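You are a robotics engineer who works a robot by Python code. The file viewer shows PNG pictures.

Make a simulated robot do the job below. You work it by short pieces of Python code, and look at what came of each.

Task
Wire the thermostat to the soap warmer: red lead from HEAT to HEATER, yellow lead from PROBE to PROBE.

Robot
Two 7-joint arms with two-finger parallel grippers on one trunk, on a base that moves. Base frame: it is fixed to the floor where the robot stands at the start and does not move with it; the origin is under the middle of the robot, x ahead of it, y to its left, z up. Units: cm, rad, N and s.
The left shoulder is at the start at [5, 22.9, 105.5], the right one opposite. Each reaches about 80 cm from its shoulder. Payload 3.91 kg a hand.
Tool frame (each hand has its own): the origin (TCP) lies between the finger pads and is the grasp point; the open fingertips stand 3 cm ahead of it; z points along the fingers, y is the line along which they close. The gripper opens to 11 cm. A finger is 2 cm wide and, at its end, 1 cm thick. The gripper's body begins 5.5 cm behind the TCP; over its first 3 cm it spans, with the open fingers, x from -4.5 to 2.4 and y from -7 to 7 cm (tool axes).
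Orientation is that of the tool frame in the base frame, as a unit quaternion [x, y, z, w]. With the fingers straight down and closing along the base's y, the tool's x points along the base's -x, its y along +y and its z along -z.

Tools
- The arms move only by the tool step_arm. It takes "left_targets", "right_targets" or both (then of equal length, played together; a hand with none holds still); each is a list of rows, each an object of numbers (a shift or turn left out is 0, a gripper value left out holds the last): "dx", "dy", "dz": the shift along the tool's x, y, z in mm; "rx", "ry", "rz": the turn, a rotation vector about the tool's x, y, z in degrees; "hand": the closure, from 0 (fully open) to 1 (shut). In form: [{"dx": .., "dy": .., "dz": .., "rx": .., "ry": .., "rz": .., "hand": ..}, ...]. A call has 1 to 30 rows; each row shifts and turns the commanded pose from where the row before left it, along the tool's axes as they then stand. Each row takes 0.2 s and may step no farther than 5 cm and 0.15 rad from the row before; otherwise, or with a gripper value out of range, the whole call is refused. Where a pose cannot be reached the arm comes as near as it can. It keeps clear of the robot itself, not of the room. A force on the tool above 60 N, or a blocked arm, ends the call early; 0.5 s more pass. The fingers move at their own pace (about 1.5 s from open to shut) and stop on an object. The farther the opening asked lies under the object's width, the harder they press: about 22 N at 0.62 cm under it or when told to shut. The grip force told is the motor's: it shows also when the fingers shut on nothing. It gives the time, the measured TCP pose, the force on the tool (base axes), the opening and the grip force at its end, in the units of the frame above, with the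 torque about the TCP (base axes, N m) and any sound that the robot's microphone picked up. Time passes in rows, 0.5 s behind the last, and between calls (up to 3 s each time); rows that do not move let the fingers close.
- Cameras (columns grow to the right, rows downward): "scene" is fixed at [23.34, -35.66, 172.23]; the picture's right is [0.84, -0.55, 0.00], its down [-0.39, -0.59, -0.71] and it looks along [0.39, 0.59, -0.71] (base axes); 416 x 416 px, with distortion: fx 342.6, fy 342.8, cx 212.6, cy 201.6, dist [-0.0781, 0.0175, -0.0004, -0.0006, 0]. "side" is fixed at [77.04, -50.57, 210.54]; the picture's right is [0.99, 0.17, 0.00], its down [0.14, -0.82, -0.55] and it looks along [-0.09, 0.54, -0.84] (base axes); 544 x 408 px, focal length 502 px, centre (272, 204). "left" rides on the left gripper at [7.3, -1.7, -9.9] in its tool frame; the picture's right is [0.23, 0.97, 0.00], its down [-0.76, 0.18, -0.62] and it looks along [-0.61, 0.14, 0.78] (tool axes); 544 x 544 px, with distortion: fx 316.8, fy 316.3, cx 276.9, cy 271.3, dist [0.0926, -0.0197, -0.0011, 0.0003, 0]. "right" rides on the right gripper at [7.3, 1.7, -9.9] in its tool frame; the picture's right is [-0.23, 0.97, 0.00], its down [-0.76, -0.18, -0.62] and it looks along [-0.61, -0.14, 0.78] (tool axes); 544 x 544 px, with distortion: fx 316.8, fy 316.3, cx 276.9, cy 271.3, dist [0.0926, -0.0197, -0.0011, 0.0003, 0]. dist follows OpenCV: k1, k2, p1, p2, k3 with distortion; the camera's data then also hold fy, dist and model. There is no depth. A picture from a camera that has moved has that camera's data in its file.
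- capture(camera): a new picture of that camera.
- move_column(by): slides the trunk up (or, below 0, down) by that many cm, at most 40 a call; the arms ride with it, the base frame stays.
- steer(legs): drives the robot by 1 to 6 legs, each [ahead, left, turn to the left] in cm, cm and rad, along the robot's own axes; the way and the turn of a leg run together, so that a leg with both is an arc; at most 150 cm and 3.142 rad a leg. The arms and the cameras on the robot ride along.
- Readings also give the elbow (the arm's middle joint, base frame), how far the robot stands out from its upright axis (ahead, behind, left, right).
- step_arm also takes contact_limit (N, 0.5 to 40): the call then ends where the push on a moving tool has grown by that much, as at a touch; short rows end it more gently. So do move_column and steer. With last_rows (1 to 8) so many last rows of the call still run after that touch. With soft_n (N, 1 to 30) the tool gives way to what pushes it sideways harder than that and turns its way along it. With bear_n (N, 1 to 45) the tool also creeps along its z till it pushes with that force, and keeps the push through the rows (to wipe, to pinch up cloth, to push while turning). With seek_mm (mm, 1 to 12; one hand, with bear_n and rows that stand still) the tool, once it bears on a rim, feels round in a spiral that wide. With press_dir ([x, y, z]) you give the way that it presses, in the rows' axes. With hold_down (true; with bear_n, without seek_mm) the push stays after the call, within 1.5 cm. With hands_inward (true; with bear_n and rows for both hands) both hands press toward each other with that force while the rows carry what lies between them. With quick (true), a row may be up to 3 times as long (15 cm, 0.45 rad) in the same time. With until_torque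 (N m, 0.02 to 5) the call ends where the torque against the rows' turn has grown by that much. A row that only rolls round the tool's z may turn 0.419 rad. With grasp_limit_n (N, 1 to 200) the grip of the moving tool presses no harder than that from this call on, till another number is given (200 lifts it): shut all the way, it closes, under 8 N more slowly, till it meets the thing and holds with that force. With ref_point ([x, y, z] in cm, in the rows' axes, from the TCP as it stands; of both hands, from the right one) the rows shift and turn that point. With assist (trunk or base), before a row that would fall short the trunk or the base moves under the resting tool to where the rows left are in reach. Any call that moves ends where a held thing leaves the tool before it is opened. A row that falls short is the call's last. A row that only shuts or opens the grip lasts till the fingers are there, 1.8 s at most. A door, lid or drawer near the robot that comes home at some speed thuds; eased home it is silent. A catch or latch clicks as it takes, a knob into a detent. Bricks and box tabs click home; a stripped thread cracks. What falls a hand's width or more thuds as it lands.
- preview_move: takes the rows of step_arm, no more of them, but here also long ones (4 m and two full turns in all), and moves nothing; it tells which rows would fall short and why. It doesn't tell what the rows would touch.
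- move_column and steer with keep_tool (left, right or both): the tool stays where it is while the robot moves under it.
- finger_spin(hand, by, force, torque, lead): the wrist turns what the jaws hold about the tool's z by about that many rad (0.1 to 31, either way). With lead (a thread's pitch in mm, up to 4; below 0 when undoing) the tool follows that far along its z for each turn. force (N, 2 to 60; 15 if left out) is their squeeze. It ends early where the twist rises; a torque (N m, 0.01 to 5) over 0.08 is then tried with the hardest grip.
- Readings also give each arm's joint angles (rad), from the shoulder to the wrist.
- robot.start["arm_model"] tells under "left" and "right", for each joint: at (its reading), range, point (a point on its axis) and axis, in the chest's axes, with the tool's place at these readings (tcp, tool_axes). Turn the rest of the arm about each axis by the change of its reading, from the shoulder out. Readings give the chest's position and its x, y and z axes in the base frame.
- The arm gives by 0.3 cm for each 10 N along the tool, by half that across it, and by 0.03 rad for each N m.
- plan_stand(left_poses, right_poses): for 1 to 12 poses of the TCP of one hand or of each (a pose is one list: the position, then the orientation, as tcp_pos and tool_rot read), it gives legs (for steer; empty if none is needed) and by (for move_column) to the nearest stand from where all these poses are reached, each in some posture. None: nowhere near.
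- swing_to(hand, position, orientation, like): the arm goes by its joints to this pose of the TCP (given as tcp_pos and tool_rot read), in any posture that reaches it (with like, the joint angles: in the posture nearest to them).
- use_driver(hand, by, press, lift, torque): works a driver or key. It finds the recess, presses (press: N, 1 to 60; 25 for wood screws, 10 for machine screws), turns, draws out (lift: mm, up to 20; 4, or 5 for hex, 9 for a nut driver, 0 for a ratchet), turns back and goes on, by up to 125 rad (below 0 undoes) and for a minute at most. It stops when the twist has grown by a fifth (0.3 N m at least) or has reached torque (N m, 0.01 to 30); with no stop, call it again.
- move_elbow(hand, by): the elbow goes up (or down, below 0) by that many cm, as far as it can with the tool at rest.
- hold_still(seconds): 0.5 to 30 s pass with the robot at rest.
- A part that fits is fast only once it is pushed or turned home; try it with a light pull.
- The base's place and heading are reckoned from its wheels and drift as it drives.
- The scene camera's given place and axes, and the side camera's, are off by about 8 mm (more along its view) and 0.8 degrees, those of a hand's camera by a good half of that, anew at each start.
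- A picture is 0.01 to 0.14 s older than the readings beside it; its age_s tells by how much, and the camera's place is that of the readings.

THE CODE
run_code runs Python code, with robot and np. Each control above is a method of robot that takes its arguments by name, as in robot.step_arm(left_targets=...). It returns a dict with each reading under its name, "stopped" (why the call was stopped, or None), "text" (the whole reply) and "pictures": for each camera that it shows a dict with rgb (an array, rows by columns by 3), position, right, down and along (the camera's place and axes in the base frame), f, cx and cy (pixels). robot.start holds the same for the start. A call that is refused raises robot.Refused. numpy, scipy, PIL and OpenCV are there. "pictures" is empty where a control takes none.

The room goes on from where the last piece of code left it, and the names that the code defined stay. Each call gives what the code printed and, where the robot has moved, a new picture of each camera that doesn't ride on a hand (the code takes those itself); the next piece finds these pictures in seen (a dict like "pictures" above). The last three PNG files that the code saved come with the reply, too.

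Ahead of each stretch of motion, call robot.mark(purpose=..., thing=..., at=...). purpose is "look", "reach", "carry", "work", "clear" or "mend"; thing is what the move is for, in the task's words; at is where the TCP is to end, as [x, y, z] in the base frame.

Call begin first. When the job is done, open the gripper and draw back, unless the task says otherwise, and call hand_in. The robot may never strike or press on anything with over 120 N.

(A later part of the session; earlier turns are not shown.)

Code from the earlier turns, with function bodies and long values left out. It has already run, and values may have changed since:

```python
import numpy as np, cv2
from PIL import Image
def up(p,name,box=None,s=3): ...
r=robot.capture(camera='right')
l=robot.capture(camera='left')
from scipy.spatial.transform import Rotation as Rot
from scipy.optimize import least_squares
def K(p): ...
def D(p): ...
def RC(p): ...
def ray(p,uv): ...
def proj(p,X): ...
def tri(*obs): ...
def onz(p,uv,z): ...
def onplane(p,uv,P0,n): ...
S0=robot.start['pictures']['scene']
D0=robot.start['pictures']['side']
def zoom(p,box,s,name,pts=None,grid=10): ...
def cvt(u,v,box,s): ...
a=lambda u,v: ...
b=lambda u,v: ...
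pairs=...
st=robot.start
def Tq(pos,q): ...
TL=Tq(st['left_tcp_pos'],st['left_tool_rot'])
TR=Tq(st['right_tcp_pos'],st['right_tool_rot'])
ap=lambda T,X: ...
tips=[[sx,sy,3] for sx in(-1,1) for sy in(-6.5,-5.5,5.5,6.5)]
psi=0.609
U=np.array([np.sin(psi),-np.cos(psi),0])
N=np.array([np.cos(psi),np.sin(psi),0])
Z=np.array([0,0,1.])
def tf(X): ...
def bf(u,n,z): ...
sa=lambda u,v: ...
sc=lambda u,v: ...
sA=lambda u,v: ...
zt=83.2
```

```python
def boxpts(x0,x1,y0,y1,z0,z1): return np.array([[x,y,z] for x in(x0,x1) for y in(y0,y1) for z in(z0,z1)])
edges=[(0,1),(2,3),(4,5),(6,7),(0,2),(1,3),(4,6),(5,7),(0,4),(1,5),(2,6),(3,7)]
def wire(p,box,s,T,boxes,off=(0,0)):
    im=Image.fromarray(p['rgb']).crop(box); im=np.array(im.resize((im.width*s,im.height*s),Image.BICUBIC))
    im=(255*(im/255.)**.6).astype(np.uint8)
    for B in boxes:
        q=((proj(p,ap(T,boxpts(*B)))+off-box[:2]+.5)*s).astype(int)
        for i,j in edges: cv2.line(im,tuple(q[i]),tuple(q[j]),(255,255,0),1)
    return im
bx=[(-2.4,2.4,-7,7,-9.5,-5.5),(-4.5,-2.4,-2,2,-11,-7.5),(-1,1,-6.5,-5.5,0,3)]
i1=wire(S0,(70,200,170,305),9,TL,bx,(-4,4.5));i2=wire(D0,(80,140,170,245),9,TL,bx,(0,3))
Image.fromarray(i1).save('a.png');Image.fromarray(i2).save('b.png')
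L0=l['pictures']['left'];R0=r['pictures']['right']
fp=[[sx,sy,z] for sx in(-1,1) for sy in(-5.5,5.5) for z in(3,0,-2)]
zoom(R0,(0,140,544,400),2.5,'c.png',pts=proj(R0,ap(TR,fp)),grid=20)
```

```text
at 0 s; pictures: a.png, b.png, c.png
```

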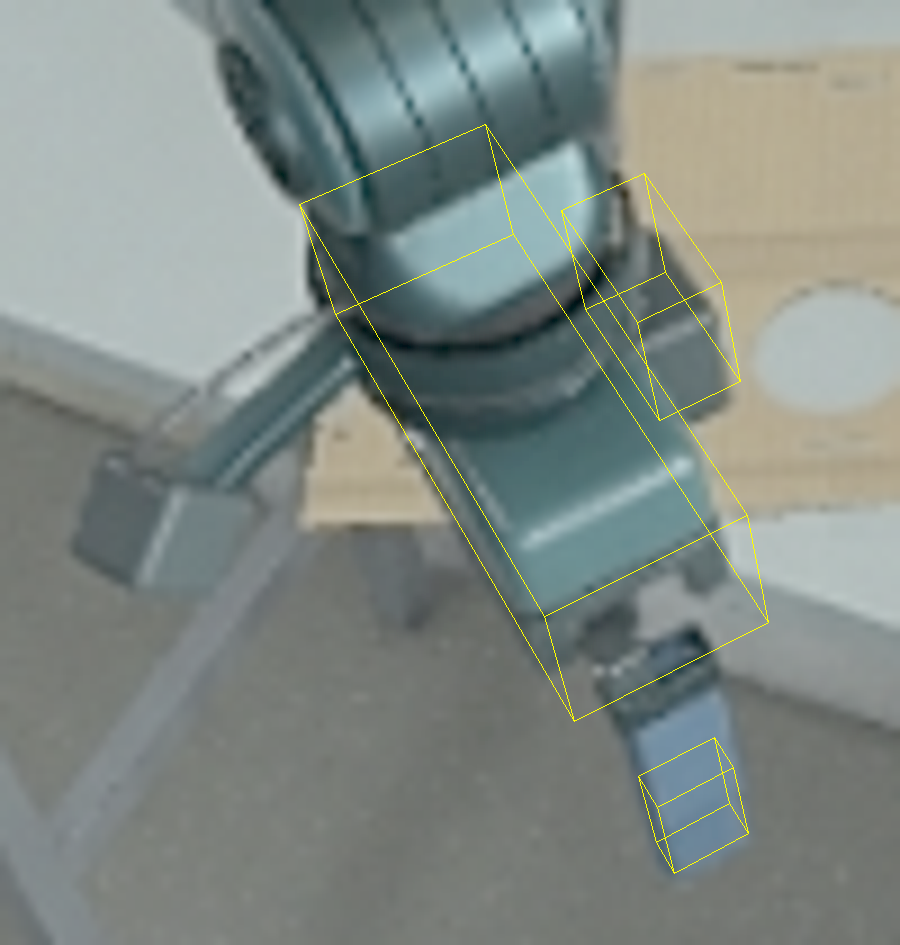

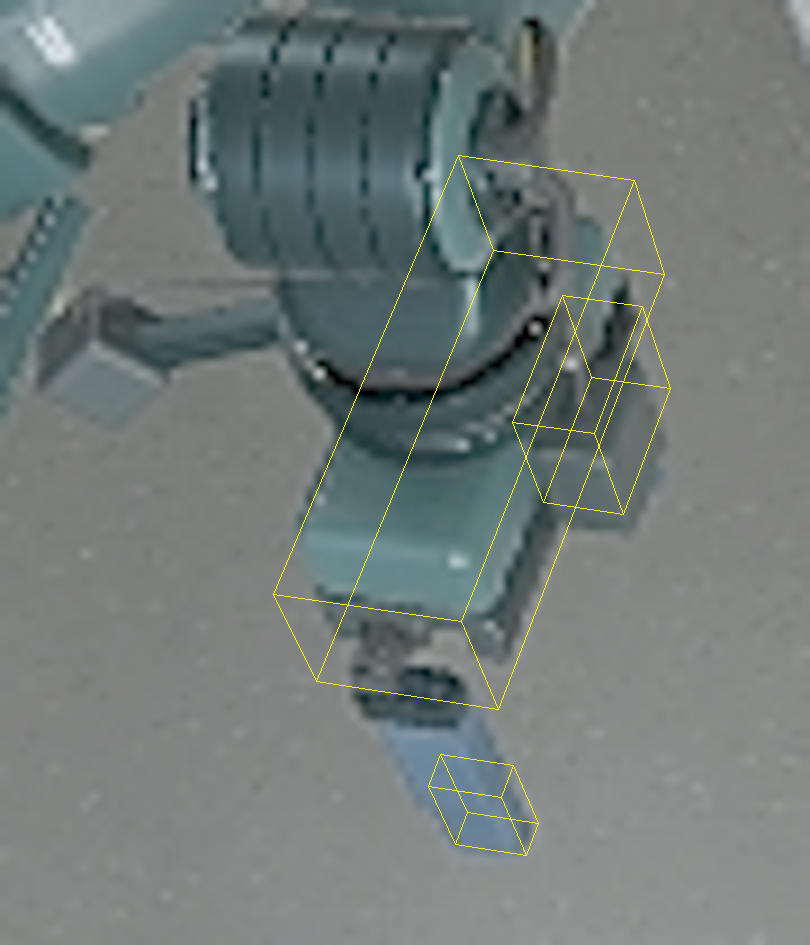

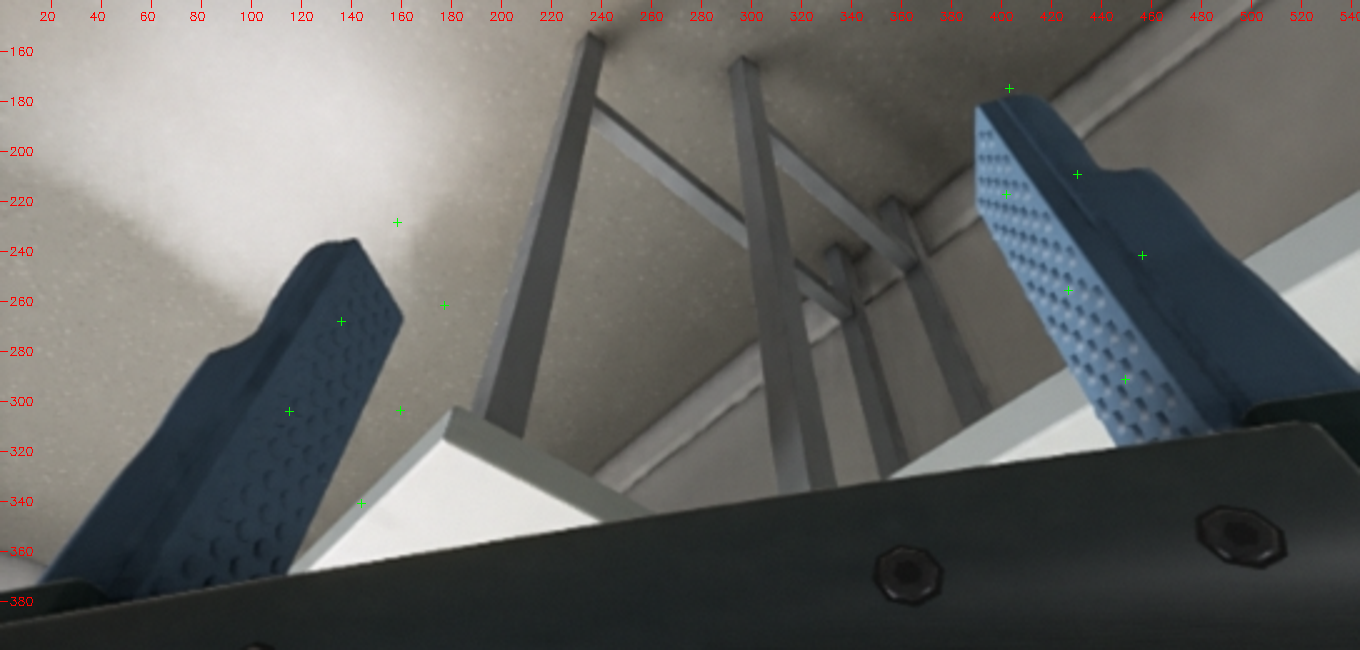

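```python
AM=st['arm_model']
def fk(h,q,full=False):
    m=AM[h];T=np.eye(4);Ts=[]
    for i in range(7):
        ax=np.array(m['axis'][i]);ax=ax/np.linalg.norm(ax);p=np.array(m['point'][i])
        R=Rot.from_rotvec(ax*(q[i]-m['at'][i])).as_matrix();A=np.eye(4);A[:3,:3]=R;A[:3,3]=p-R@p
        Ts.append(ap(T,p));T=T@A
    T0=np.eye(4);T0[:3,:3]=np.array(m['tool_axes']).T;T0[:3,3]=m['tcp']
    return (T@T0,np.array(Ts)) if full else T@T0
TH=np.radians(20)
def Rp(p,th=TH):
    p=np.array(p,float);p/=np.linalg.norm(p);z=-Z*np.cos(th)+p*np.sin(th);x=-p*np.cos(th)-Z*np.sin(th);return np.array([x,np.cross(z,x),z]).T
def TG(G,p,th=TH,g=(0,0,2.7)):
    T=np.eye(4);T[:3,:3]=Rp(p,th);T[:3,3]=np.array(G)-T[:3,:3]@np.array(g);return T
def chest(u,n,z,head):
    T=np.eye(4);T[:3,:3]=Rot.from_euler('z',head).as_matrix();T[:3,3]=bf(u,n,z);return T
def ik(h,Tc,T,q0,w=0.02):
    Tl=np.linalg.inv(Tc)@T;rg=np.array(AM[h]['range']);mid=rg.mean(1);half=(rg[:,1]-rg[:,0])/2
    def f(q):
        F=fk(h,q);return np.r_[(F[:3,3]-Tl[:3,3]),20*Rot.from_matrix(F[:3,:3].T@Tl[:3,:3]).as_rotvec(),w*(q-q0),0.1*((q-mid)/half)**4]
    s=least_squares(f,np.clip(q0,rg[:,0]+.01,rg[:,1]-.01),bounds=(rg[:,0],rg[:,1]))
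    return s.x,np.linalg.norm(s.fun[:6]),ap(Tc,fk(h,s.x,True)[1][3])
dirv=lambda deg:np.cos(np.radians(deg))*U+np.sin(np.radians(deg))*N
jobs={'right':[('r1',TG(bf(55.8,59.2,84),dirv(2))),('mid',TG(bf(57,70,88),dirv(60))),('HEAT',TG(bf(26.9,77,87),N)),('HEATER',TG(bf(51.2,77,87),N)),('r2',TG(bf(56,55.3,84),dirv(2)))],
'left':[('y2',TG(bf(-25,82.7,84),dirv(165))),('hi',TG(bf(8,58,112),dirv(120))),('TP',TG(bf(31.7,77,87),N)),('y1',TG(bf(-8,72,84),dirv(140))),('WP',TG(bf(45,77,87),N))]}
for stand in [(26,28,120,psi),(30,28,120,psi+.15),(24,26,118,psi),(28,30,124,psi)]:
    Tc=chest(*stand);print(stand)
    for h in jobs:
        q=np.array(AM[h]['at']);
        if h=='right': q[6]=-1
        for nm,T in jobs[h]:
            q,e,el=ik(h,Tc,T,q);print('  ',h,nm,q.round(2),round(e,2),tf(el).round(0))
for uv in [(412,610),(655,775),(428,1003),(165,805)]: print('cardboard',tf(onz(D0,sc(*uv),zt)))
print(tf(tri((S0,sa(250,735)),(D0,sA(250,700)))[0]), tri((S0,sa(268,735)),(D0,sA(247,695))))
```

```text
(26, 28, 120, 0.609)
   right r1 [ 1.28  1.05 -1.86  2.24 -2.14  1.59 -0.31] 0.0 [ 75.  49. 115.]
   right mid [ 1.3   1.17 -1.67  2.13 -2.22  1.33 -1.53] 0.0 [ 77.  46. 116.]
   right HEAT [ 1.44  0.26 -1.81  1.64 -2.09  1.27 -1.63] 0.0 [ 55.  63. 115.]
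   right HEATER [ 1.34  0.98 -1.7   1.9  -2.11  1.13 -2.08] 0.0 [ 74.  51. 115.]
   right r2 [ 1.23  1.12 -1.87  2.36 -2.22  1.61 -0.24] 0.0 [ 76.  47. 114.]
   left y2 [ 1.22  0.92 -1.51  1.07  1.12 -1.26  1.58] 0.0 [-20.  52. 113.]
   left hi [ 2.33  0.82 -1.74  2.47  1.9  -1.61  2.1 ] 0.0 [-18.  50. 135.]
   left TP [ 1.38  0.07 -1.75  1.46  1.04 -1.33  1.51] 0.0 [  3.  63. 114.]
   left y1 [ 1.13  1.09 -1.55  1.93  0.89 -1.38  1.84] 0.0 [-23.  48. 113.]
   left WP [ 1.24 -0.4  -1.58  0.87  0.92 -1.38  1.33] 0.0 [ 17.  59. 111.]
(30, 28, 120, 0.759)
   right r1 [ 1.23  1.11 -1.86  2.33 -2.15  1.61 -0.12] 0.0 [ 76.  55. 114.]
   right mid [ 1.23  1.28 -1.64  2.26 -2.26  1.38 -1.37] 0.0 [ 79.  51. 116.]
   right HEAT [ 1.44  0.33 -1.82  1.69 -2.09  1.31 -1.5 ] 0.0 [ 56.  67. 116.]
   right HEATER [ 1.28  1.11 -1.66  2.03 -2.19  1.18 -1.92] 0.0 [ 76.  55. 115.]
   right r2 [ 1.17  1.15 -1.88  2.45 -2.23  1.64 -0.04] 0.0 [ 77.  53. 114.]
   left y2 [ 1.26  0.61 -1.49  0.67  1.14 -1.21  1.33] 0.0 [-13.  52. 112.]
   left hi [ 2.27  0.83 -1.74  2.4   1.81 -1.58  1.89] 0.0 [-17.  44. 134.]
   left TP [ 1.35  0.01 -1.72  1.42  1.03 -1.31  1.37] 0.0 [  4.  60. 113.]
   left y1 [ 1.17  0.94 -1.56  1.77  0.92 -1.34  1.67] 0.0 [-20.  44. 112.]
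   left WP [ 1.21 -0.4  -1.57  0.96  0.88 -1.36  1.27] 0.79 [ 17.  57. 110.]
(24, 26, 118, 0.609)
   right r1 [ 1.34  1.11 -1.82  2.2  -2.09  1.59 -0.42] 0.0 [ 74.  46. 114.]
   right mid [ 1.35  1.2  -1.65  2.07 -2.14  1.33 -1.64] 0.0 [ 75.  44. 115.]
   right HEAT [ 1.47  0.32 -1.79  1.63 -2.04  1.27 -1.71] 0.0 [ 55.  61. 115.]
   right HEATER [ 1.39  1.   -1.69  1.84 -2.03  1.12 -2.19] 0.0 [ 72.  49. 115.]
   right r2 [ 1.29  1.18 -1.83  2.33 -2.15  1.61 -0.36] 0.0 [ 75.  44. 114.]
   left y2 [ 1.29  0.86 -1.54  1.04  1.14 -1.31  1.58] 0.0 [-21.  52. 112.]
   left hi [ 2.35  0.73 -1.74  2.35  1.93 -1.61  2.06] 0.0 [-18.  49. 135.]
   left TP [ 1.42 -0.01 -1.72  1.34  1.1  -1.33  1.44] 0.0 [  3.  62. 113.]
   left y1 [ 1.24  1.01 -1.61  1.9   0.95 -1.42  1.86] 0.0 [-24.  48. 112.]
   left WP [ 1.3  -0.4  -1.57  0.84  0.97 -1.33  1.3 ] 1.69 [ 15.  58. 110.]
(28, 30, 124, 0.609)
   right r1 [ 1.16  0.97 -1.88  2.21 -2.25  1.56 -0.2 ] 0.0 [ 75.  52. 116.]
   right mid [ 1.19  1.12 -1.71  2.15 -2.35  1.31 -1.41] 0.0 [ 78.  49. 118.]
   right HEAT [ 1.35  0.2  -1.84  1.61 -2.17  1.26 -1.55] 0.0 [ 55.  65. 117.]
   right HEATER [ 1.24  0.94 -1.72  1.92 -2.25  1.1  -1.97] 0.0 [ 75.  54. 117.]
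   right r2 [ 1.1   1.02 -1.91  2.32 -2.33  1.59 -0.13] 0.0 [ 76.  51. 115.]
   left y2 [ 1.11  0.94 -1.46  1.05  1.09 -1.17  1.56] 0.0 [-19.  53. 115.]
   left hi [ 2.52  0.79 -2.08  2.51  1.9  -1.41  2.05] 2.17 [-16.  49. 142.]
   left TP [ 1.3   0.13 -1.78  1.53  0.94 -1.3   1.56] 0.0 [  3.  65. 115.]
   left y1 [ 0.95  1.13 -1.48  1.91  0.79 -1.3   1.83] 0.0 [-22.  47. 115.]
   left WP [ 1.13 -0.31 -1.58  1.01  0.8  -1.38  1.4 ] 0.0 [ 16.  61. 112.]
cardboard [-19.856  65.168  83.2  ]
cardboard [-0.713 74.015 83.2  ]
cardboard [ 8.902 54.647 83.2  ]
cardboard [-11.582  45.177  83.2  ]
[ 5.488 11.439 88.71 ] (array([14.028,  0.419, 91.976]), [0.5, 0.4])
at 0 s; pictures: none, as the robot has not moved
```

```python
x0,y0,h0=st['robot x, y, heading'];tgt=bf(29.5,29.5,0);hd=psi-0.04;dth=hd-h0
d=tgt[:2]-np.array([x0,y0]);ang=-(h0+dth/2)
v=np.array([[np.cos(ang),-np.sin(ang)],[np.sin(ang),np.cos(ang)]])@d*(dth/2)/np.sin(dth/2)
print(tgt,v,dth)
robot.mark(purpose='reach',thing='red lead',at=[float(x) for x in bf(53,77,116)])
r=robot.move_column(by=16.5);print(r['text'])
r=robot.steer(legs=[[float(v[0]),float(v[1]),float(dth)]]);print(r['text'])
last=r
PIC={}
def snap(h,name):
    p=robot.capture(camera=h)['pictures'][h];p['T']=Tq(last[h+'_tcp_pos'],last[h+'_tool_rot']);p['h']=h;p['open']=last[h+'_opening'];PIC[name]=p;return p
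Image.fromarray(np.hstack([snap('left','L1')['rgb'],snap('right','R1')['rgb']])).save('c.png')
```

```text
[41.072 -7.321  0.   ] [ 37.921 -18.516] 0.564
time_s: 2.6
left_tcp_pos: [33.75, 10.49, 125.27]
left_tool_rot: [-0.002, 1.0, -0.001, 0.0]
left_ft_force: [0.4, -0.2, -0.4]
left_wrist_torque: [0.0, -0.01, -0.02]
left_opening: 11.01
left_grip_force: 0.1
left_joint angles: [1.955, 0.571, -1.25, 1.918, 2.086, -1.925, 1.499]
left_elbow: [30.09, 38.02, 132.58]
right_tcp_pos: [47.67, -23.47, 116.08]
right_tool_rot: [-0.001, 1.0, 0.0, 0.0]
right_ft_force: [-0.3, -0.3, -0.3]
right_wrist_torque: [0.0, -0.01, -0.01]
right_opening: 11.01
right_grip_force: 0.0
right_joint angles: [1.541, 0.763, -1.114, 1.641, -1.562, 2.009, -2.267]
right_elbow: [28.76, -42.87, 122.17]
trunk travel left (down, up): [-44.0, 6.3]
robot x, y, heading: [0.01, -0.39, 0.005]
stands out: [52.4, 29.5, 44.6, 50.3]
chest position: [0.05, 0.04, 122.17]
chest axes: [[1.0, 0.0, -0.0002], [0.0, 1.0, 0.0], [0.0002, 0.0, 1.0]]
time_s: 5.3
left_tcp_pos: [64.27, 19.65, 125.22]
left_tool_rot: [-0.282, 0.96, -0.001, 0.001]
left_ft_force: [0.4, 0.0, 0.5]
left_wrist_torque: [0.01, 0.0, 0.0]
left_opening: 11.01
left_grip_force: 0.1
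left_joint angles: [1.957, 0.571, -1.248, 1.916, 2.087, -1.927, 1.499]
left_elbow: [46.05, 40.78, 132.81]
right_tcp_pos: [94.26, -1.45, 116.27]
right_tool_rot: [-0.281, 0.96, 0.0, -0.001]
right_ft_force: [0.9, 0.1, 0.2]
right_wrist_torque: [0.0, -0.01, -0.01]
right_opening: 11.01
right_grip_force: 0.0
right_joint angles: [1.543, 0.763, -1.112, 1.641, -1.56, 2.011, -2.267]
right_elbow: [89.01, -28.3, 122.29]
trunk travel left (down, up): [-44.1, 6.2]
robot x, y, heading: [41.58, -7.3, 0.567]
stands out: [52.3, 29.5, 44.6, 50.2]
chest position: [41.41, -7.42, 122.06]
chest axes: [[0.8431, 0.5377, 0.0008], [-0.5377, 0.8431, -0.0001], [-0.0007, -0.0003, 1.0]]
at 5 s; pictures: scene, side, c.png
```

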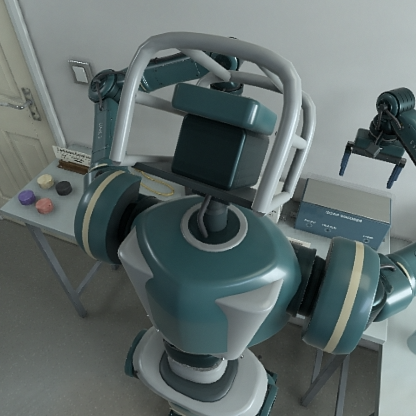

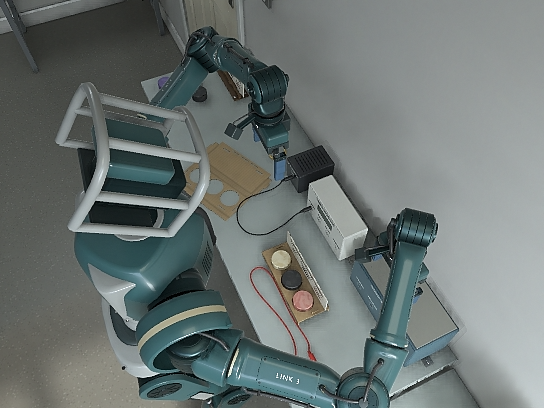

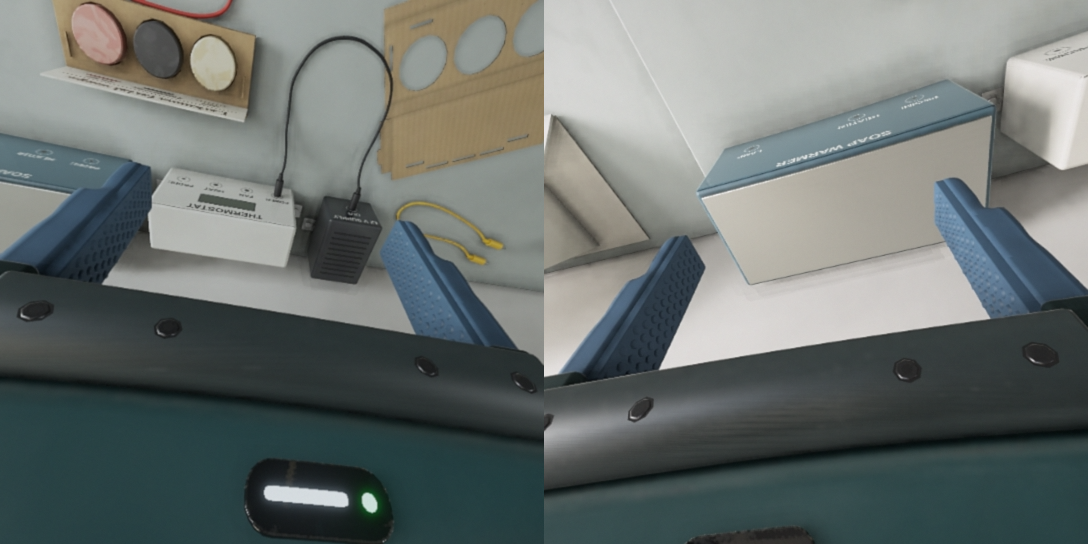

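```python
def zi(p,box,s,gam=1.,pts=None,grid=10):
    zoom(p,box,s,'/tmp/_z.png',pts=pts,grid=grid);im=np.array(Image.open('/tmp/_z.png'));return (255*(im/255.)**gam).astype(np.uint8)
def save(n,*ims):
    H=max(i.shape[0] for i in ims);Image.fromarray(np.hstack([np.pad(i,((0,H-i.shape[0]),(0,4),(0,0))) for i in ims])).save(n)
save('a.png',zi(R0,(115,220,175,300),10,.6),zi(R0,(375,165,435,245),10,.6))
save('b.png',zi(L0,(110,150,170,230),10,.6),zi(L0,(370,210,430,290),10,.6))
i1=zi(PIC['L1'],(140,160,310,240),7,grid=1000)[::-1,::-1];i2=zi(PIC['R1'],(180,80,420,180),5,grid=1000)[::-1,::-1]
Image.fromarray(np.vstack([i1[:,:1190],i2[:,:1190]])).save('c.png')
for nm in('L1','R1'):
    p=PIC[nm];T=p['T'];print(T[:3,:3].T@(p['position']-T[:3,3]),RC(p)@T[:3,:3])
```

```text
[ 7.396 -1.657 -9.996] [[ 0.226  0.974 -0.001]
 [-0.763  0.176 -0.623]
 [-0.606  0.142  0.782]]
[ 7.434  1.796 -9.805] [[-0.229  0.973  0.   ]
 [-0.759 -0.178 -0.626]
 [-0.609 -0.143  0.78 ]]
at 5 s; pictures: b.png, _z.png, c.png
```

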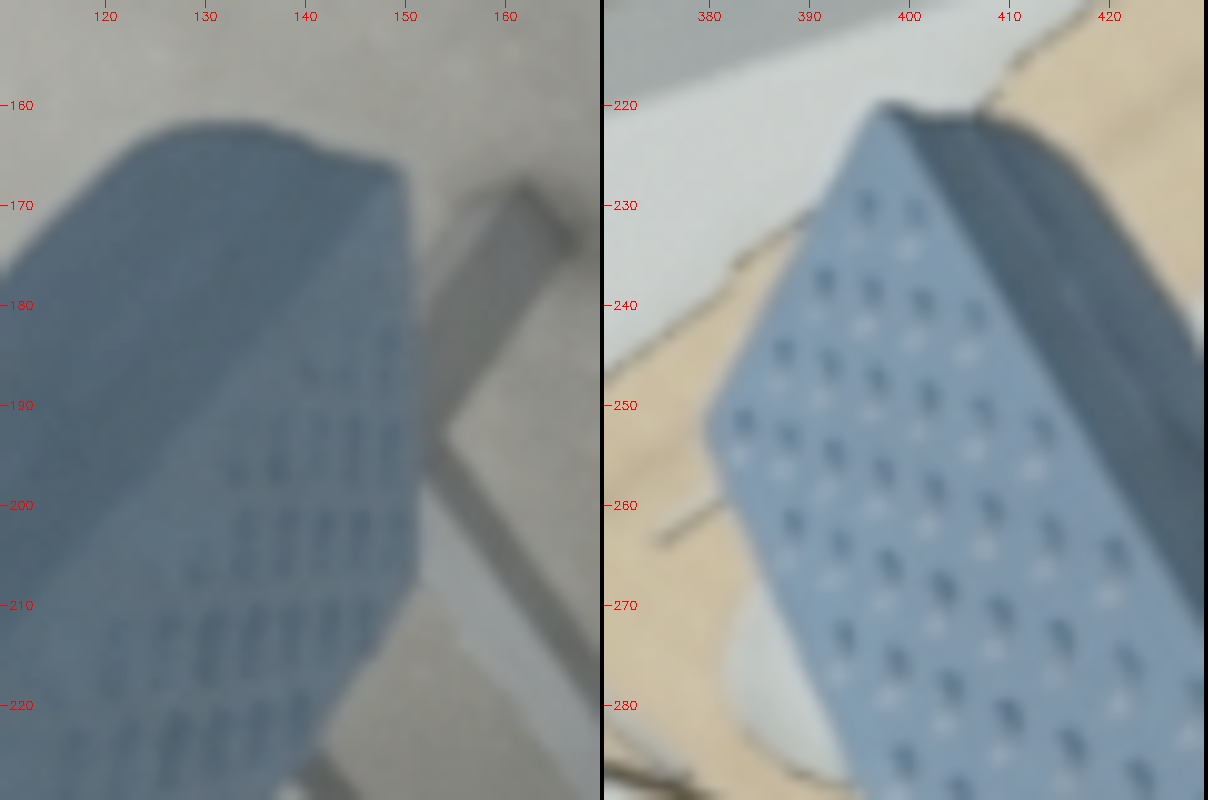

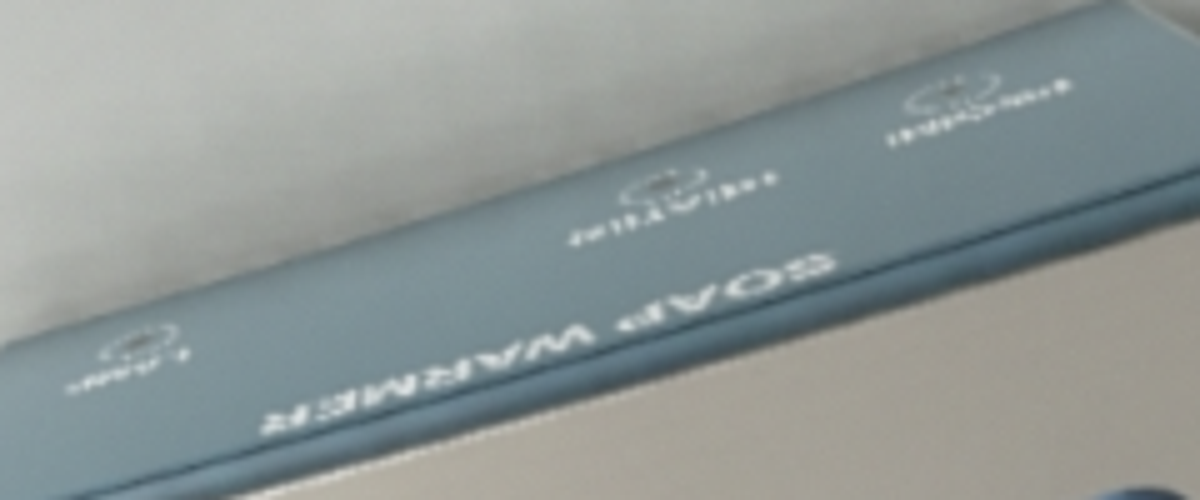

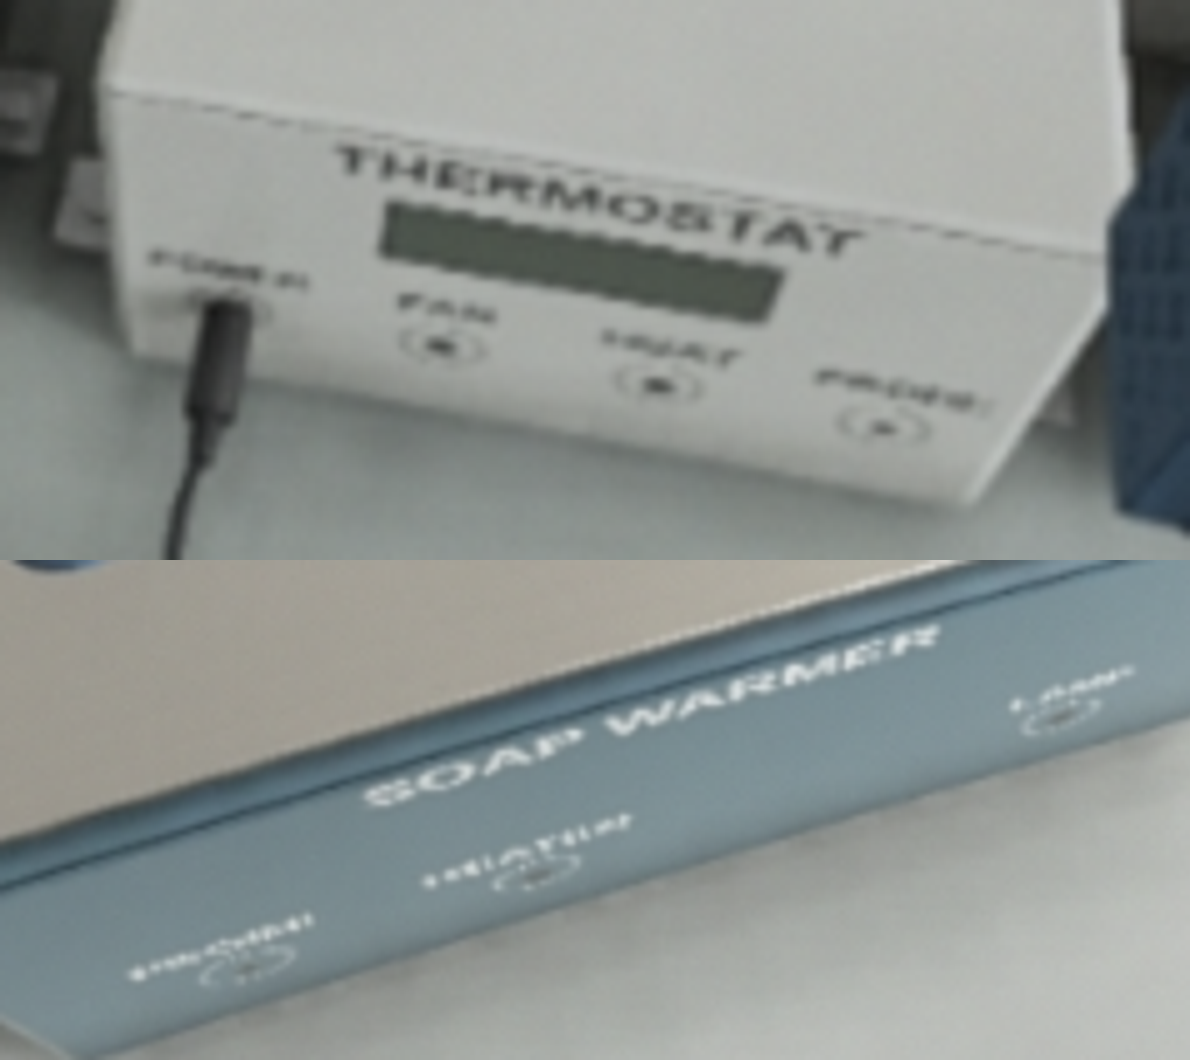

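```python
def zi(p,box,s,gam=1.,pts=None,grid=10):
    im=Image.fromarray(p['rgb'] if isinstance(p,dict) else p).crop(box)
    im=np.array(im.resize((int(im.width*s),int(im.height*s)),Image.BICUBIC));im=(255*(im/255.)**gam).astype(np.uint8)
    for x in range((box[0]//grid+1)*grid,box[2],grid):
        X=int((x-box[0]+.5)*s);cv2.line(im,(X,0),(X,7),(0,0,255),1);cv2.putText(im,str(x),(X-12,20),0,.4,(0,0,255),1)
    for y in range((box[1]//grid+1)*grid,box[3],grid):
        Y=int((y-box[1]+.5)*s);cv2.line(im,(0,Y),(7,Y),(0,0,255),1);cv2.putText(im,str(y),(9,Y+4),0,.4,(0,0,255),1)
    if pts is not None:
        for u,v in np.atleast_2d(pts):
            cv2.drawMarker(im,(int((u-box[0]+.5)*s),int((v-box[1]+.5)*s)),(0,255,0),cv2.MARKER_CROSS,9,1)
    return im
save('a.png',zi(PIC['R1'],(115,220,175,300),10,.6),zi(PIC['R1'],(375,165,435,245),10,.6))
save('b.png',zi(R0,(0,160,544,400),2.4,.6,grid=20))
save('c.png',zi(L0,(0,150,544,390),2.4,.6,grid=20))
```

```text
at 5 s; pictures: a.png, b.png, c.png
```

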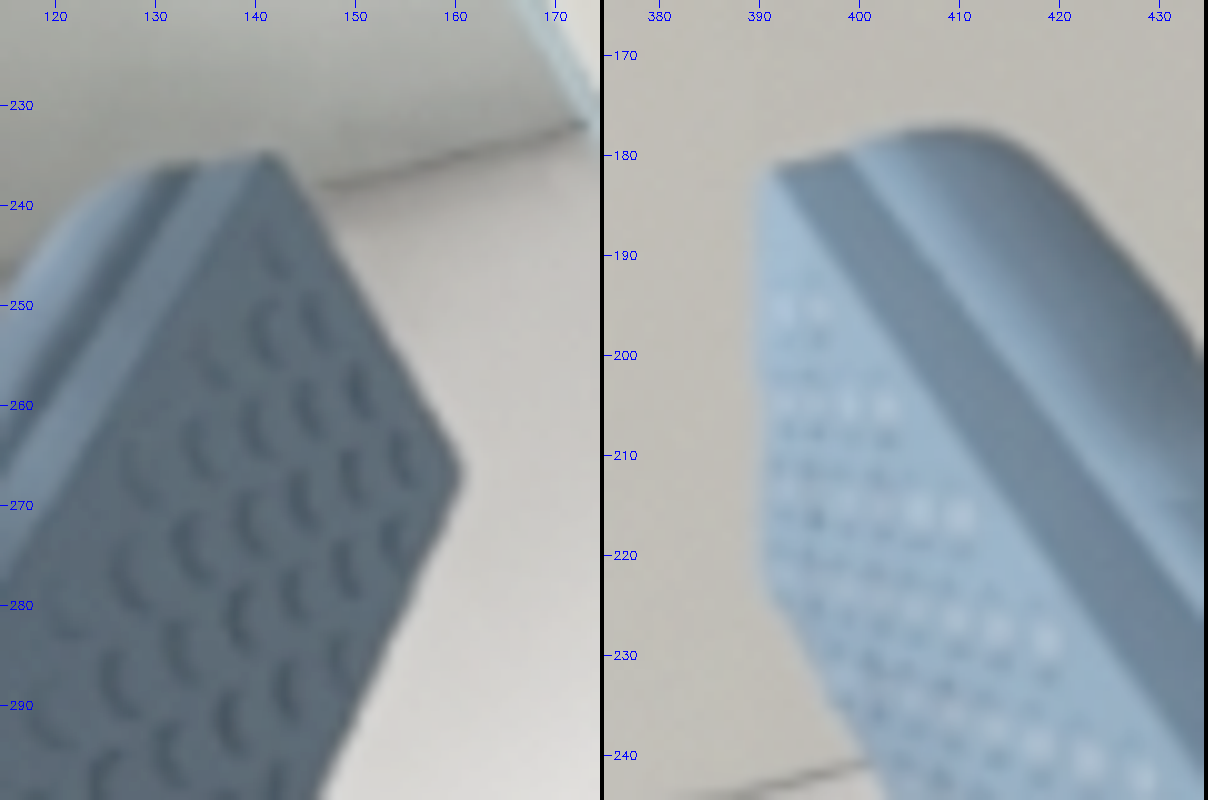

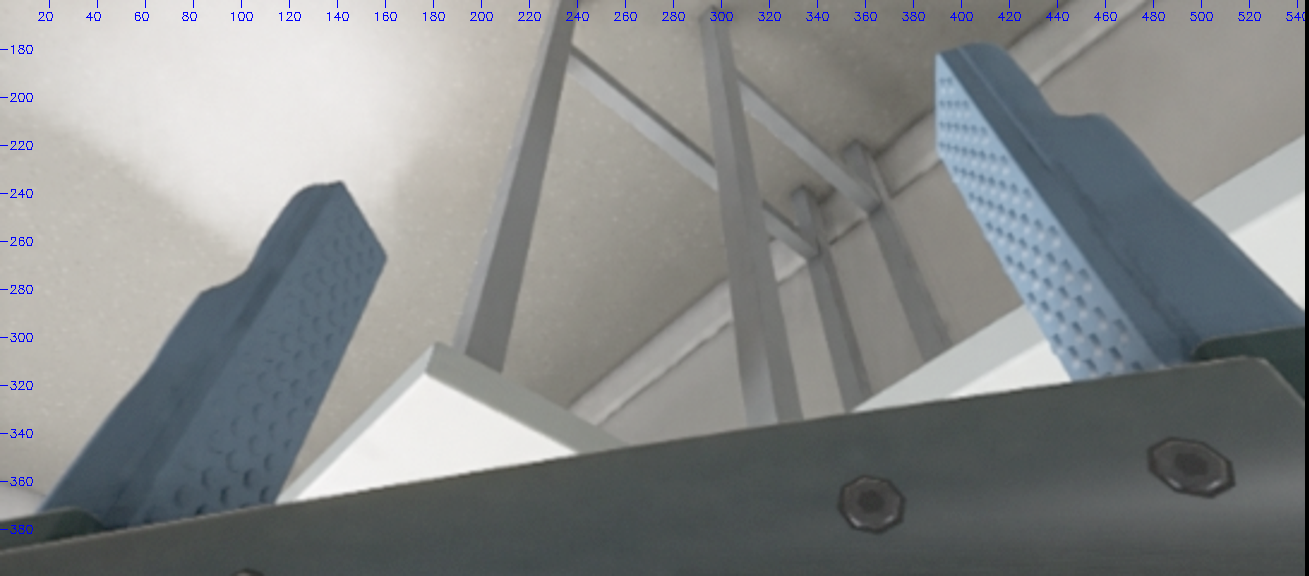

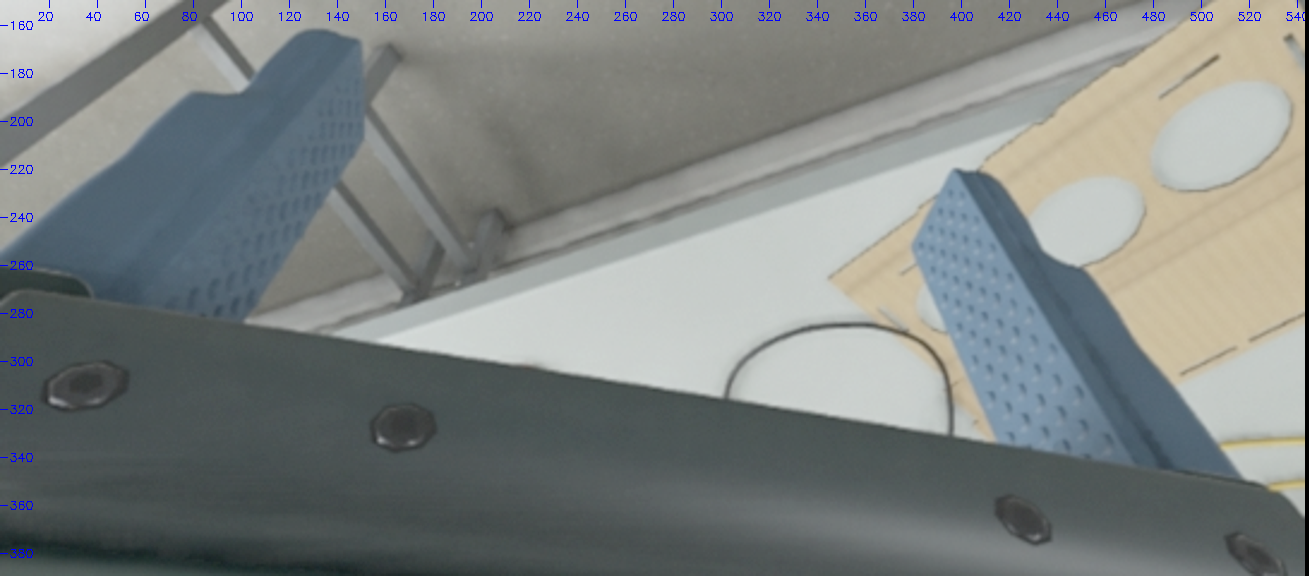

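```python
def nomcam(h):
    s=-1 if h=='left' else 1
    pos=np.array([7.3,1.7*s,-9.9]);al=-pos/np.linalg.norm(pos)
    # mean of the told axes
    M=np.mean([RC(p)@p['T'][:3,:3] for p in PIC.values() if p.get('h')==h],0);u_,_,vt=np.linalg.svd(M);return pos,u_@vt
L0['T']=TL;L0['h']='left';R0['T']=TR;R0['h']='right';PIC['L0']=L0;PIC['R0']=R0
PIC['S0']=S0;PIC['D0']=D0;S0['h']='scene';D0['h']='side'
NOM={h:nomcam(h) for h in('left','right')};print(NOM)
COR={h:np.zeros(6) for h in('left','right','scene','side')}
def toolcam(h,c=None):
    c=COR[h] if c is None else c
    pos,M=NOM[h];M=Rot.from_rotvec(c[3:]).as_matrix()@M
    p=dict(PIC['L0']);p.pop('rgb');p.update(position=pos+c[:3],right=M[0],down=M[1],along=M[2]);return p
def cam(p,c=None,dT=None):
    if isinstance(p,str):p=PIC[p]
    h=p['h'];c=COR[h] if c is None else c;q=dict(p)
    if h in NOM:
        t=toolcam(h,c);T=p['T'] if dT is None else p['T']@dT;M=RC(t)@T[:3,:3].T;pos=ap(T,t['position'])
    else:
        u_,_,vt=np.linalg.svd(RC(p));M=Rot.from_rotvec(c[3:]).as_matrix()@u_@vt;pos=p['position']+c[:3]
    q.update(position=pos,right=M[0],down=M[1],along=M[2]);return q
TOOLOBS={'left':[((1,-5.5,3),(149.8,166)),((-1,-5.5,3),(151.3,208)),((1,5.5,3),(397,219.3)),((-1,5.5,3),(379.3,252))],
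 'right':[((1,-5.5,3),(141.6,234.3)),((-1,-5.5,3),(160.9,267)),((1,5.5,3),(390,181)),((-1,5.5,3),(390.3,223))]}
SCR={'left':[(-1,1,(35,310)),(-1,0,(167.5,327)),(1,0,(426,366)),(1,1,(522,382))],'right':[(1,1,(495.5,354)),(1,0,(362.5,369.5)),(-1,0,(96,409))]}
OBS=[]
def ob(pic,name,uv,s=0.7): OBS.append((pic,name,np.array(uv,float),s))
for k,(u_,v_) in pairs.items():
    if k.startswith(('tablecorner','soap','y1 tip','y2 tip')): continue
    ob('S0',k,a(*u_),.6);ob('D0',k,b(*v_),.6)
fl=lambda u,v:(140+(1190-1-u+.5)/7-.5,160+(560-1-v+.5)/7-.5)
for k,uv in {'t fan':(441,344),'t heat':(657,384),'t probe':(884,426),'therm TFL':(103,90),'therm BFR':(972,505)}.items(): ob('L1',k,fl(*uv),.4 if k[1]==' ' else 1.5)
fr=lambda u,v:cvt(u,v,(180,80),5)
for k,uv in {'w lamp':(138,343),'w heater':(663,185),'w probe':(952,93)}.items(): ob('R1',k,fr(*uv),.4)
for k,uv in {'warm TFR':(154,193),'warm TBR':(204,285)}.items(): ob('R1',k,uv,2)
for k,uv in {'card TL':(245,122),'card TR':(40,75),'tray FL':(256,37),'w probe':(91,161),'w heater':(46,151.5),'y1 rear':(466,255),'y2 rear':(483,238)}.items(): ob('L1',k,uv,1.5)
SOCK=['t fan','t heat','t probe','w probe','w heater','w lamp']
PT={}
def BA(verbose=True):
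    names=sorted({o[1] for o in OBS});pics=sorted({o[0] for o in OBS if PIC[o[0]]['h'] in NOM});hs=list(COR)
    for n in names:
        if n not in PT: PT[n]=tri(*[(cam(o[0]),o[2]) for o in OBS if o[1]==n])[0]
    x0=np.r_[np.concatenate([COR[h] for h in hs]),[2.2,-6.2,2.5,5],np.concatenate([PT[n] for n in names]),np.zeros(6*len(pics))]
    def un(x):
        C={h:x[6*i:6*i+6] for i,h in enumerate(hs)};sc_=x[24:28];P={n:x[28+3*i:31+3*i] for i,n in enumerate(names)};o=28+3*len(names)
        return C,sc_,P,{n:x[o+6*i:o+6*i+6] for i,n in enumerate(pics)}
    def dT(d):
        T=np.eye(4);T[:3,:3]=Rot.from_rotvec(d[3:]).as_matrix();T[:3,3]=d[:3];return T
    def f(x,det=False):
        C,s_,P,E=un(x);res=[];info=[]
        for h in hs: res+=[C[h][:3]/(.35 if h in NOM else 1.5),C[h][3:]/(.006 if h in NOM else .015)]
        for n in pics: res+=[E[n][:3]/.05,E[n][3:]/.0012]
        for h in NOM:
            t=toolcam(h,C[h]);e=proj(t,[o[0] for o in TOOLOBS[h]])-np.array([o[1] for o in TOOLOBS[h]]);res.append(e.ravel()/.7);info.append((h,'pads',e.round(1).tolist()))
            e=proj(t,[(s_[0],sg*s_[2+i],s_[1]) for sg,i,_ in SCR[h]])-np.array([o[2] for o in SCR[h]]);res.append(e.ravel()/1.5);info.append((h,'screws',e.round(1).tolist()))
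        for pn in sorted({o[0] for o in OBS}):
            oo=[o for o in OBS if o[0]==pn];c=cam(pn,C[PIC[pn]['h']],dT(E[pn]) if pn in E else None)
            e=np.atleast_2d(proj(c,[P[o[1]] for o in oo]))-np.array([o[2] for o in oo]);res.append((e/np.array([o[3] for o in oo])[:,None]).ravel())
            info.append((pn,{o[1]:k.round(1).tolist() for o,k in zip(oo,e) if pn[0] in 'LR' or abs(k).max()>1}))
        S=np.array([P[n] for n in SOCK]);res.append((S[:,2]-S[:,2].mean())/.05)
        dd=S[-1,:2]-S[0,:2];nn=np.array([-dd[1],dd[0]])/np.linalg.norm(dd);res.append((S[:,:2]-S[0,:2])@nn/.08)
        return info if det else np.concatenate(res)
    s=least_squares(f,x0,loss='soft_l1',f_scale=2,x_scale='jac');C,s_,P,E=un(s.x)
    for h in hs: COR[h]=C[h].copy()
    PT.update({n:P[n].copy() for n in P})
    for n in pics: PIC[n]['dT']=dT(E[n])
    if verbose:
        for i in f(s.x,True):print(i)
        print({h:np.r_[COR[h][:3],np.degrees(COR[h][3:])].round(2).tolist() for h in hs},s_)
BA()
for n in PT: print(n,tf(PT[n]).round(2))
```

```text
{'left': (array([ 7.3, -1.7, -9.9]), array([[ 0.227,  0.974, -0.001],
       [-0.762,  0.177, -0.623],
       [-0.606,  0.142,  0.783]])), 'right': (array([ 7.3,  1.7, -9.9]), array([[-0.229,  0.973,  0.   ],
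       [-0.76 , -0.179, -0.624],
       [-0.608, -0.143,  0.781]]))}
('left', 'pads', [[0.4, -0.7], [0.2, 0.8], [0.3, -0.6], [-0.7, 1.4]])
('left', 'screws', [[-0.1, 0.3], [-0.4, 0.3], [-0.4, -0.4], [0.3, -0.6]])
('right', 'pads', [[-0.3, -0.5], [0.7, 0.7], [0.2, -0.3], [-0.2, -0.1]])
('right', 'screws', [[-0.2, 0.3], [-0.1, 0.2], [-0.2, -0.3]])
('D0', {})
('L1', {'t fan': [0.2, -0.0], 't heat': [0.0, 0.0], 't probe': [0.1, 0.0], 'therm TFL': [-0.5, 0.2], 'therm BFR': [-0.3, 0.6], 'card TL': [-0.4, -0.8], 'card TR': [0.3, -1.0], 'tray FL': [-0.5, -0.4], 'w probe': [0.4, -0.1], 'w heater': [-2.1, 0.1], 'y1 rear': [0.2, -0.4], 'y2 rear': [-0.2, 0.5]})
('R1', {'w lamp': [0.1, 0.0], 'w heater': [0.0, 0.0], 'w probe': [-0.1, 0.0], 'warm TFR': [0.6, 0.7], 'warm TBR': [-1.1, -0.9]})
('S0', {})
{'left': [-0.41, 0.1, -0.17, 0.04, -0.04, -0.2], 'right': [-0.07, 0.43, 0.43, 0.07, -0.51, -0.07], 'scene': [0.54, 1.93, -1.49, -0.0, -0.86, -0.12], 'side': [-0.04, 1.08, 0.1, 0.14, -0.04, -0.13]} [ 2.22  -6.217  2.515  4.577]
card TL [23.91 68.1  91.84]
card TR [46.7  68.09 92.08]
red1 rear [54.16 59.33 85.  ]
red1 tip [58.03 59.54 85.14]
red2 rear [54.35 55.45 84.83]
red2 tip [58.37 55.57 85.05]
t fan [22.58 78.74 88.24]
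t heat [27.39 78.76 88.23]
t probe [32.25 78.78 88.23]
therm BFR [34.98 78.99 84.82]
therm TBL [15.44 85.72 96.99]
therm TBR [34.78 85.68 97.31]
therm TFL [15.32 78.7  97.09]
therm TFR [34.92 78.62 97.84]
tray FL [23.98 60.19 85.47]
tray FR [46.56 60.06 85.99]
w heater [51.06 78.85 88.22]
w lamp [63.23 78.89 88.23]
w probe [45.02 78.83 88.23]
warm BFL [40.83 78.8  85.18]
warm BFR [67.4  79.   84.89]
warm TBL [40.84 90.83 96.92]
warm TBR [67.25 90.66 97.57]
warm TFL [41.03 78.91 97.38]
warm TFR [67.13 79.2  97.3 ]
y1 rear [-19.65  85.36  85.58]
y2 rear [-20.54  81.63  85.52]
at 5 s; pictures: none, as the robot has not moved
```

```python
from scipy.spatial.transform import Slerp
from scipy.interpolate import PchipInterpolator,CubicSpline
HAND={'left':0.,'right':0.}
def cur(h): return Tq(last[h+'_tcp_pos'],last[h+'_tool_rot'])
def rows_of(Ts,hands=None):
    rows=[]
    for i in range(1,len(Ts)):
        A=np.linalg.inv(Ts[i-1])@Ts[i];rv=np.degrees(Rot.from_matrix(A[:3,:3]).as_rotvec());t=A[:3,3]*10
        d=dict(zip(('dx','dy','dz','rx','ry','rz'),[float(x) for x in np.r_[t,rv]]))
        if hands is not None: d['hand']=float(np.clip(hands[i],0,1))
        rows.append(d)
    return rows
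def path(T0,Ws,v=3.0,w=0.11,nmin=3):
    Ws=[T0]+list(Ws);P=np.array([T[:3,3] for T in Ws]);R=Rot.from_matrix([T[:3,:3] for T in Ws])
    c=[max(np.linalg.norm(P[i+1]-P[i])/v,(R[i].inv()*R[i+1]).magnitude()/w,1e-3) for i in range(len(Ws)-1)];s=np.r_[0,np.cumsum(c)]
    n=max(nmin,int(np.ceil(s[-1]+2)));k=np.arange(n)+.5;vel=np.minimum(1,np.minimum(k,n-k)/2.2);ss=np.r_[0,np.cumsum(vel)];ss=np.clip(ss/ss[-1]*s[-1],0,s[-1])
    pp=(CubicSpline(s,P,bc_type='natural') if len(Ws)>2 else PchipInterpolator(s,P))(ss);rr=Slerp(s,R)(ss).as_matrix();Ts=[]
    for p_,r_ in zip(pp,rr):
        T=np.eye(4);T[:3,:3]=r_;T[:3,3]=p_;Ts.append(T)
    return Ts
def show(r,h):
    T=Tq(r[h+'_tcp_pos'],r[h+'_tool_rot'])
    print('t',r['time_s'],'stopped:',r['stopped'],'| tcp(u,n,z)',tf(T[:3,3]).round(2),'F(u,n,z)',tf(np.array(r[h+'_ft_force'])).round(1),'tq',r[h+'_wrist_torque'],'open',r[h+'_opening'],'grip',r[h+'_grip_force'],'q',r[h+'_joint angles'],'elbow',tf(np.array(r[h+'_elbow'])).round(0))
    known=('time_s','left_','right_','trunk travel','robot x','stands out','chest ')
    for ln in r['text'].split('\n'):
        if not ln.startswith(known): print('   >>',ln)
def go(h,Ws,opening=None,dry=False,T0=None,v=3.0,w=0.11,nmin=3,ofrac=(0,.8),**kw):
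    global last
    Ts=path(cur(h) if T0 is None else T0,Ws,v,w,nmin);hands=None
    if opening is not None:
        f=np.clip((np.linspace(0,1,len(Ts))-ofrac[0])/(ofrac[1]-ofrac[0]),0,1);hands=HAND[h]+(1-opening/11-HAND[h])*f
    rows=rows_of(Ts,hands)
    if dry:
        print(len(rows),'rows');print(robot.preview_move(**{h+'_targets':rows})['text']);return Ts
    last=robot.step_arm(**{h+'_targets':rows},**kw)
    if opening is not None: HAND[h]=1-opening/11
    show(last,h);E=np.linalg.inv(Ts[-1])@cur(h);print('   err',E[:3,3].round(2),np.degrees(Rot.from_matrix(E[:3,:3]).as_rotvec()).round(2));return Ts
def mark(p,t,T): robot.mark(purpose=p,thing=t,at=[float(x) for x in T[:3,3]])
p1=dirv(3);G=bf(55.5,59.4,85.1)
W=TG(G+Z*11-p1*2,p1)
go('right',[W],3.2,dry=True)
```

```text
16 rows
every row is in reach
at 5 s; pictures: scene, side
```

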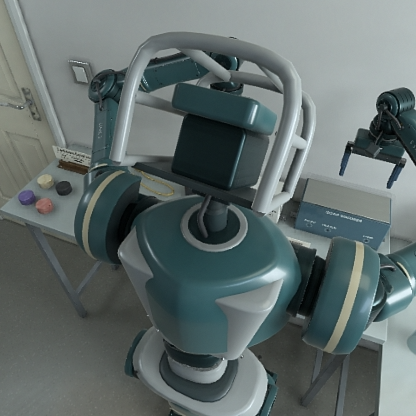

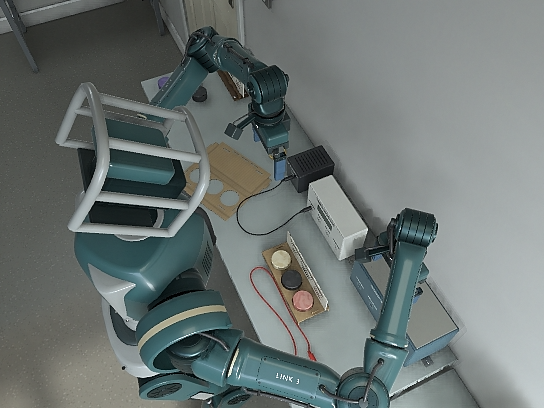

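```python
mark('reach','red lead',TG(G,p1))
go('right',[W],3.2)
p=snap('right','R2');save('a.png',zi(p,(0,0,544,400),2.4,grid=20,pts=proj(cam(p),[PT[k] for k in('red1 tip','red1 rear','red2 tip','red2 rear','tray FR')])))
T=p['T'];print(T[:3,:3].T@(p['position']-T[:3,3]))
```

```text
t 8.8 stopped: None | tcp(u,n,z) [52.71 59.06 98.31] F(u,n,z) [ 0.1 -0.8  0.2] tq [0.02, 0.0, 0.02] open 3.18 grip 0.1 q [1.466, 0.852, -1.719, 2.377, -1.827, 1.812, -0.122] elbow [ 76.  55. 120.]
   >> right joints allow a turn about the tool's z of: [3.142, -2.793]
   err [-0.   -0.19  0.35] [-0.03 -0.08  0.3 ]
[ 7.232  1.885 -9.996]
at 9 s; pictures: scene, side, a.png
```

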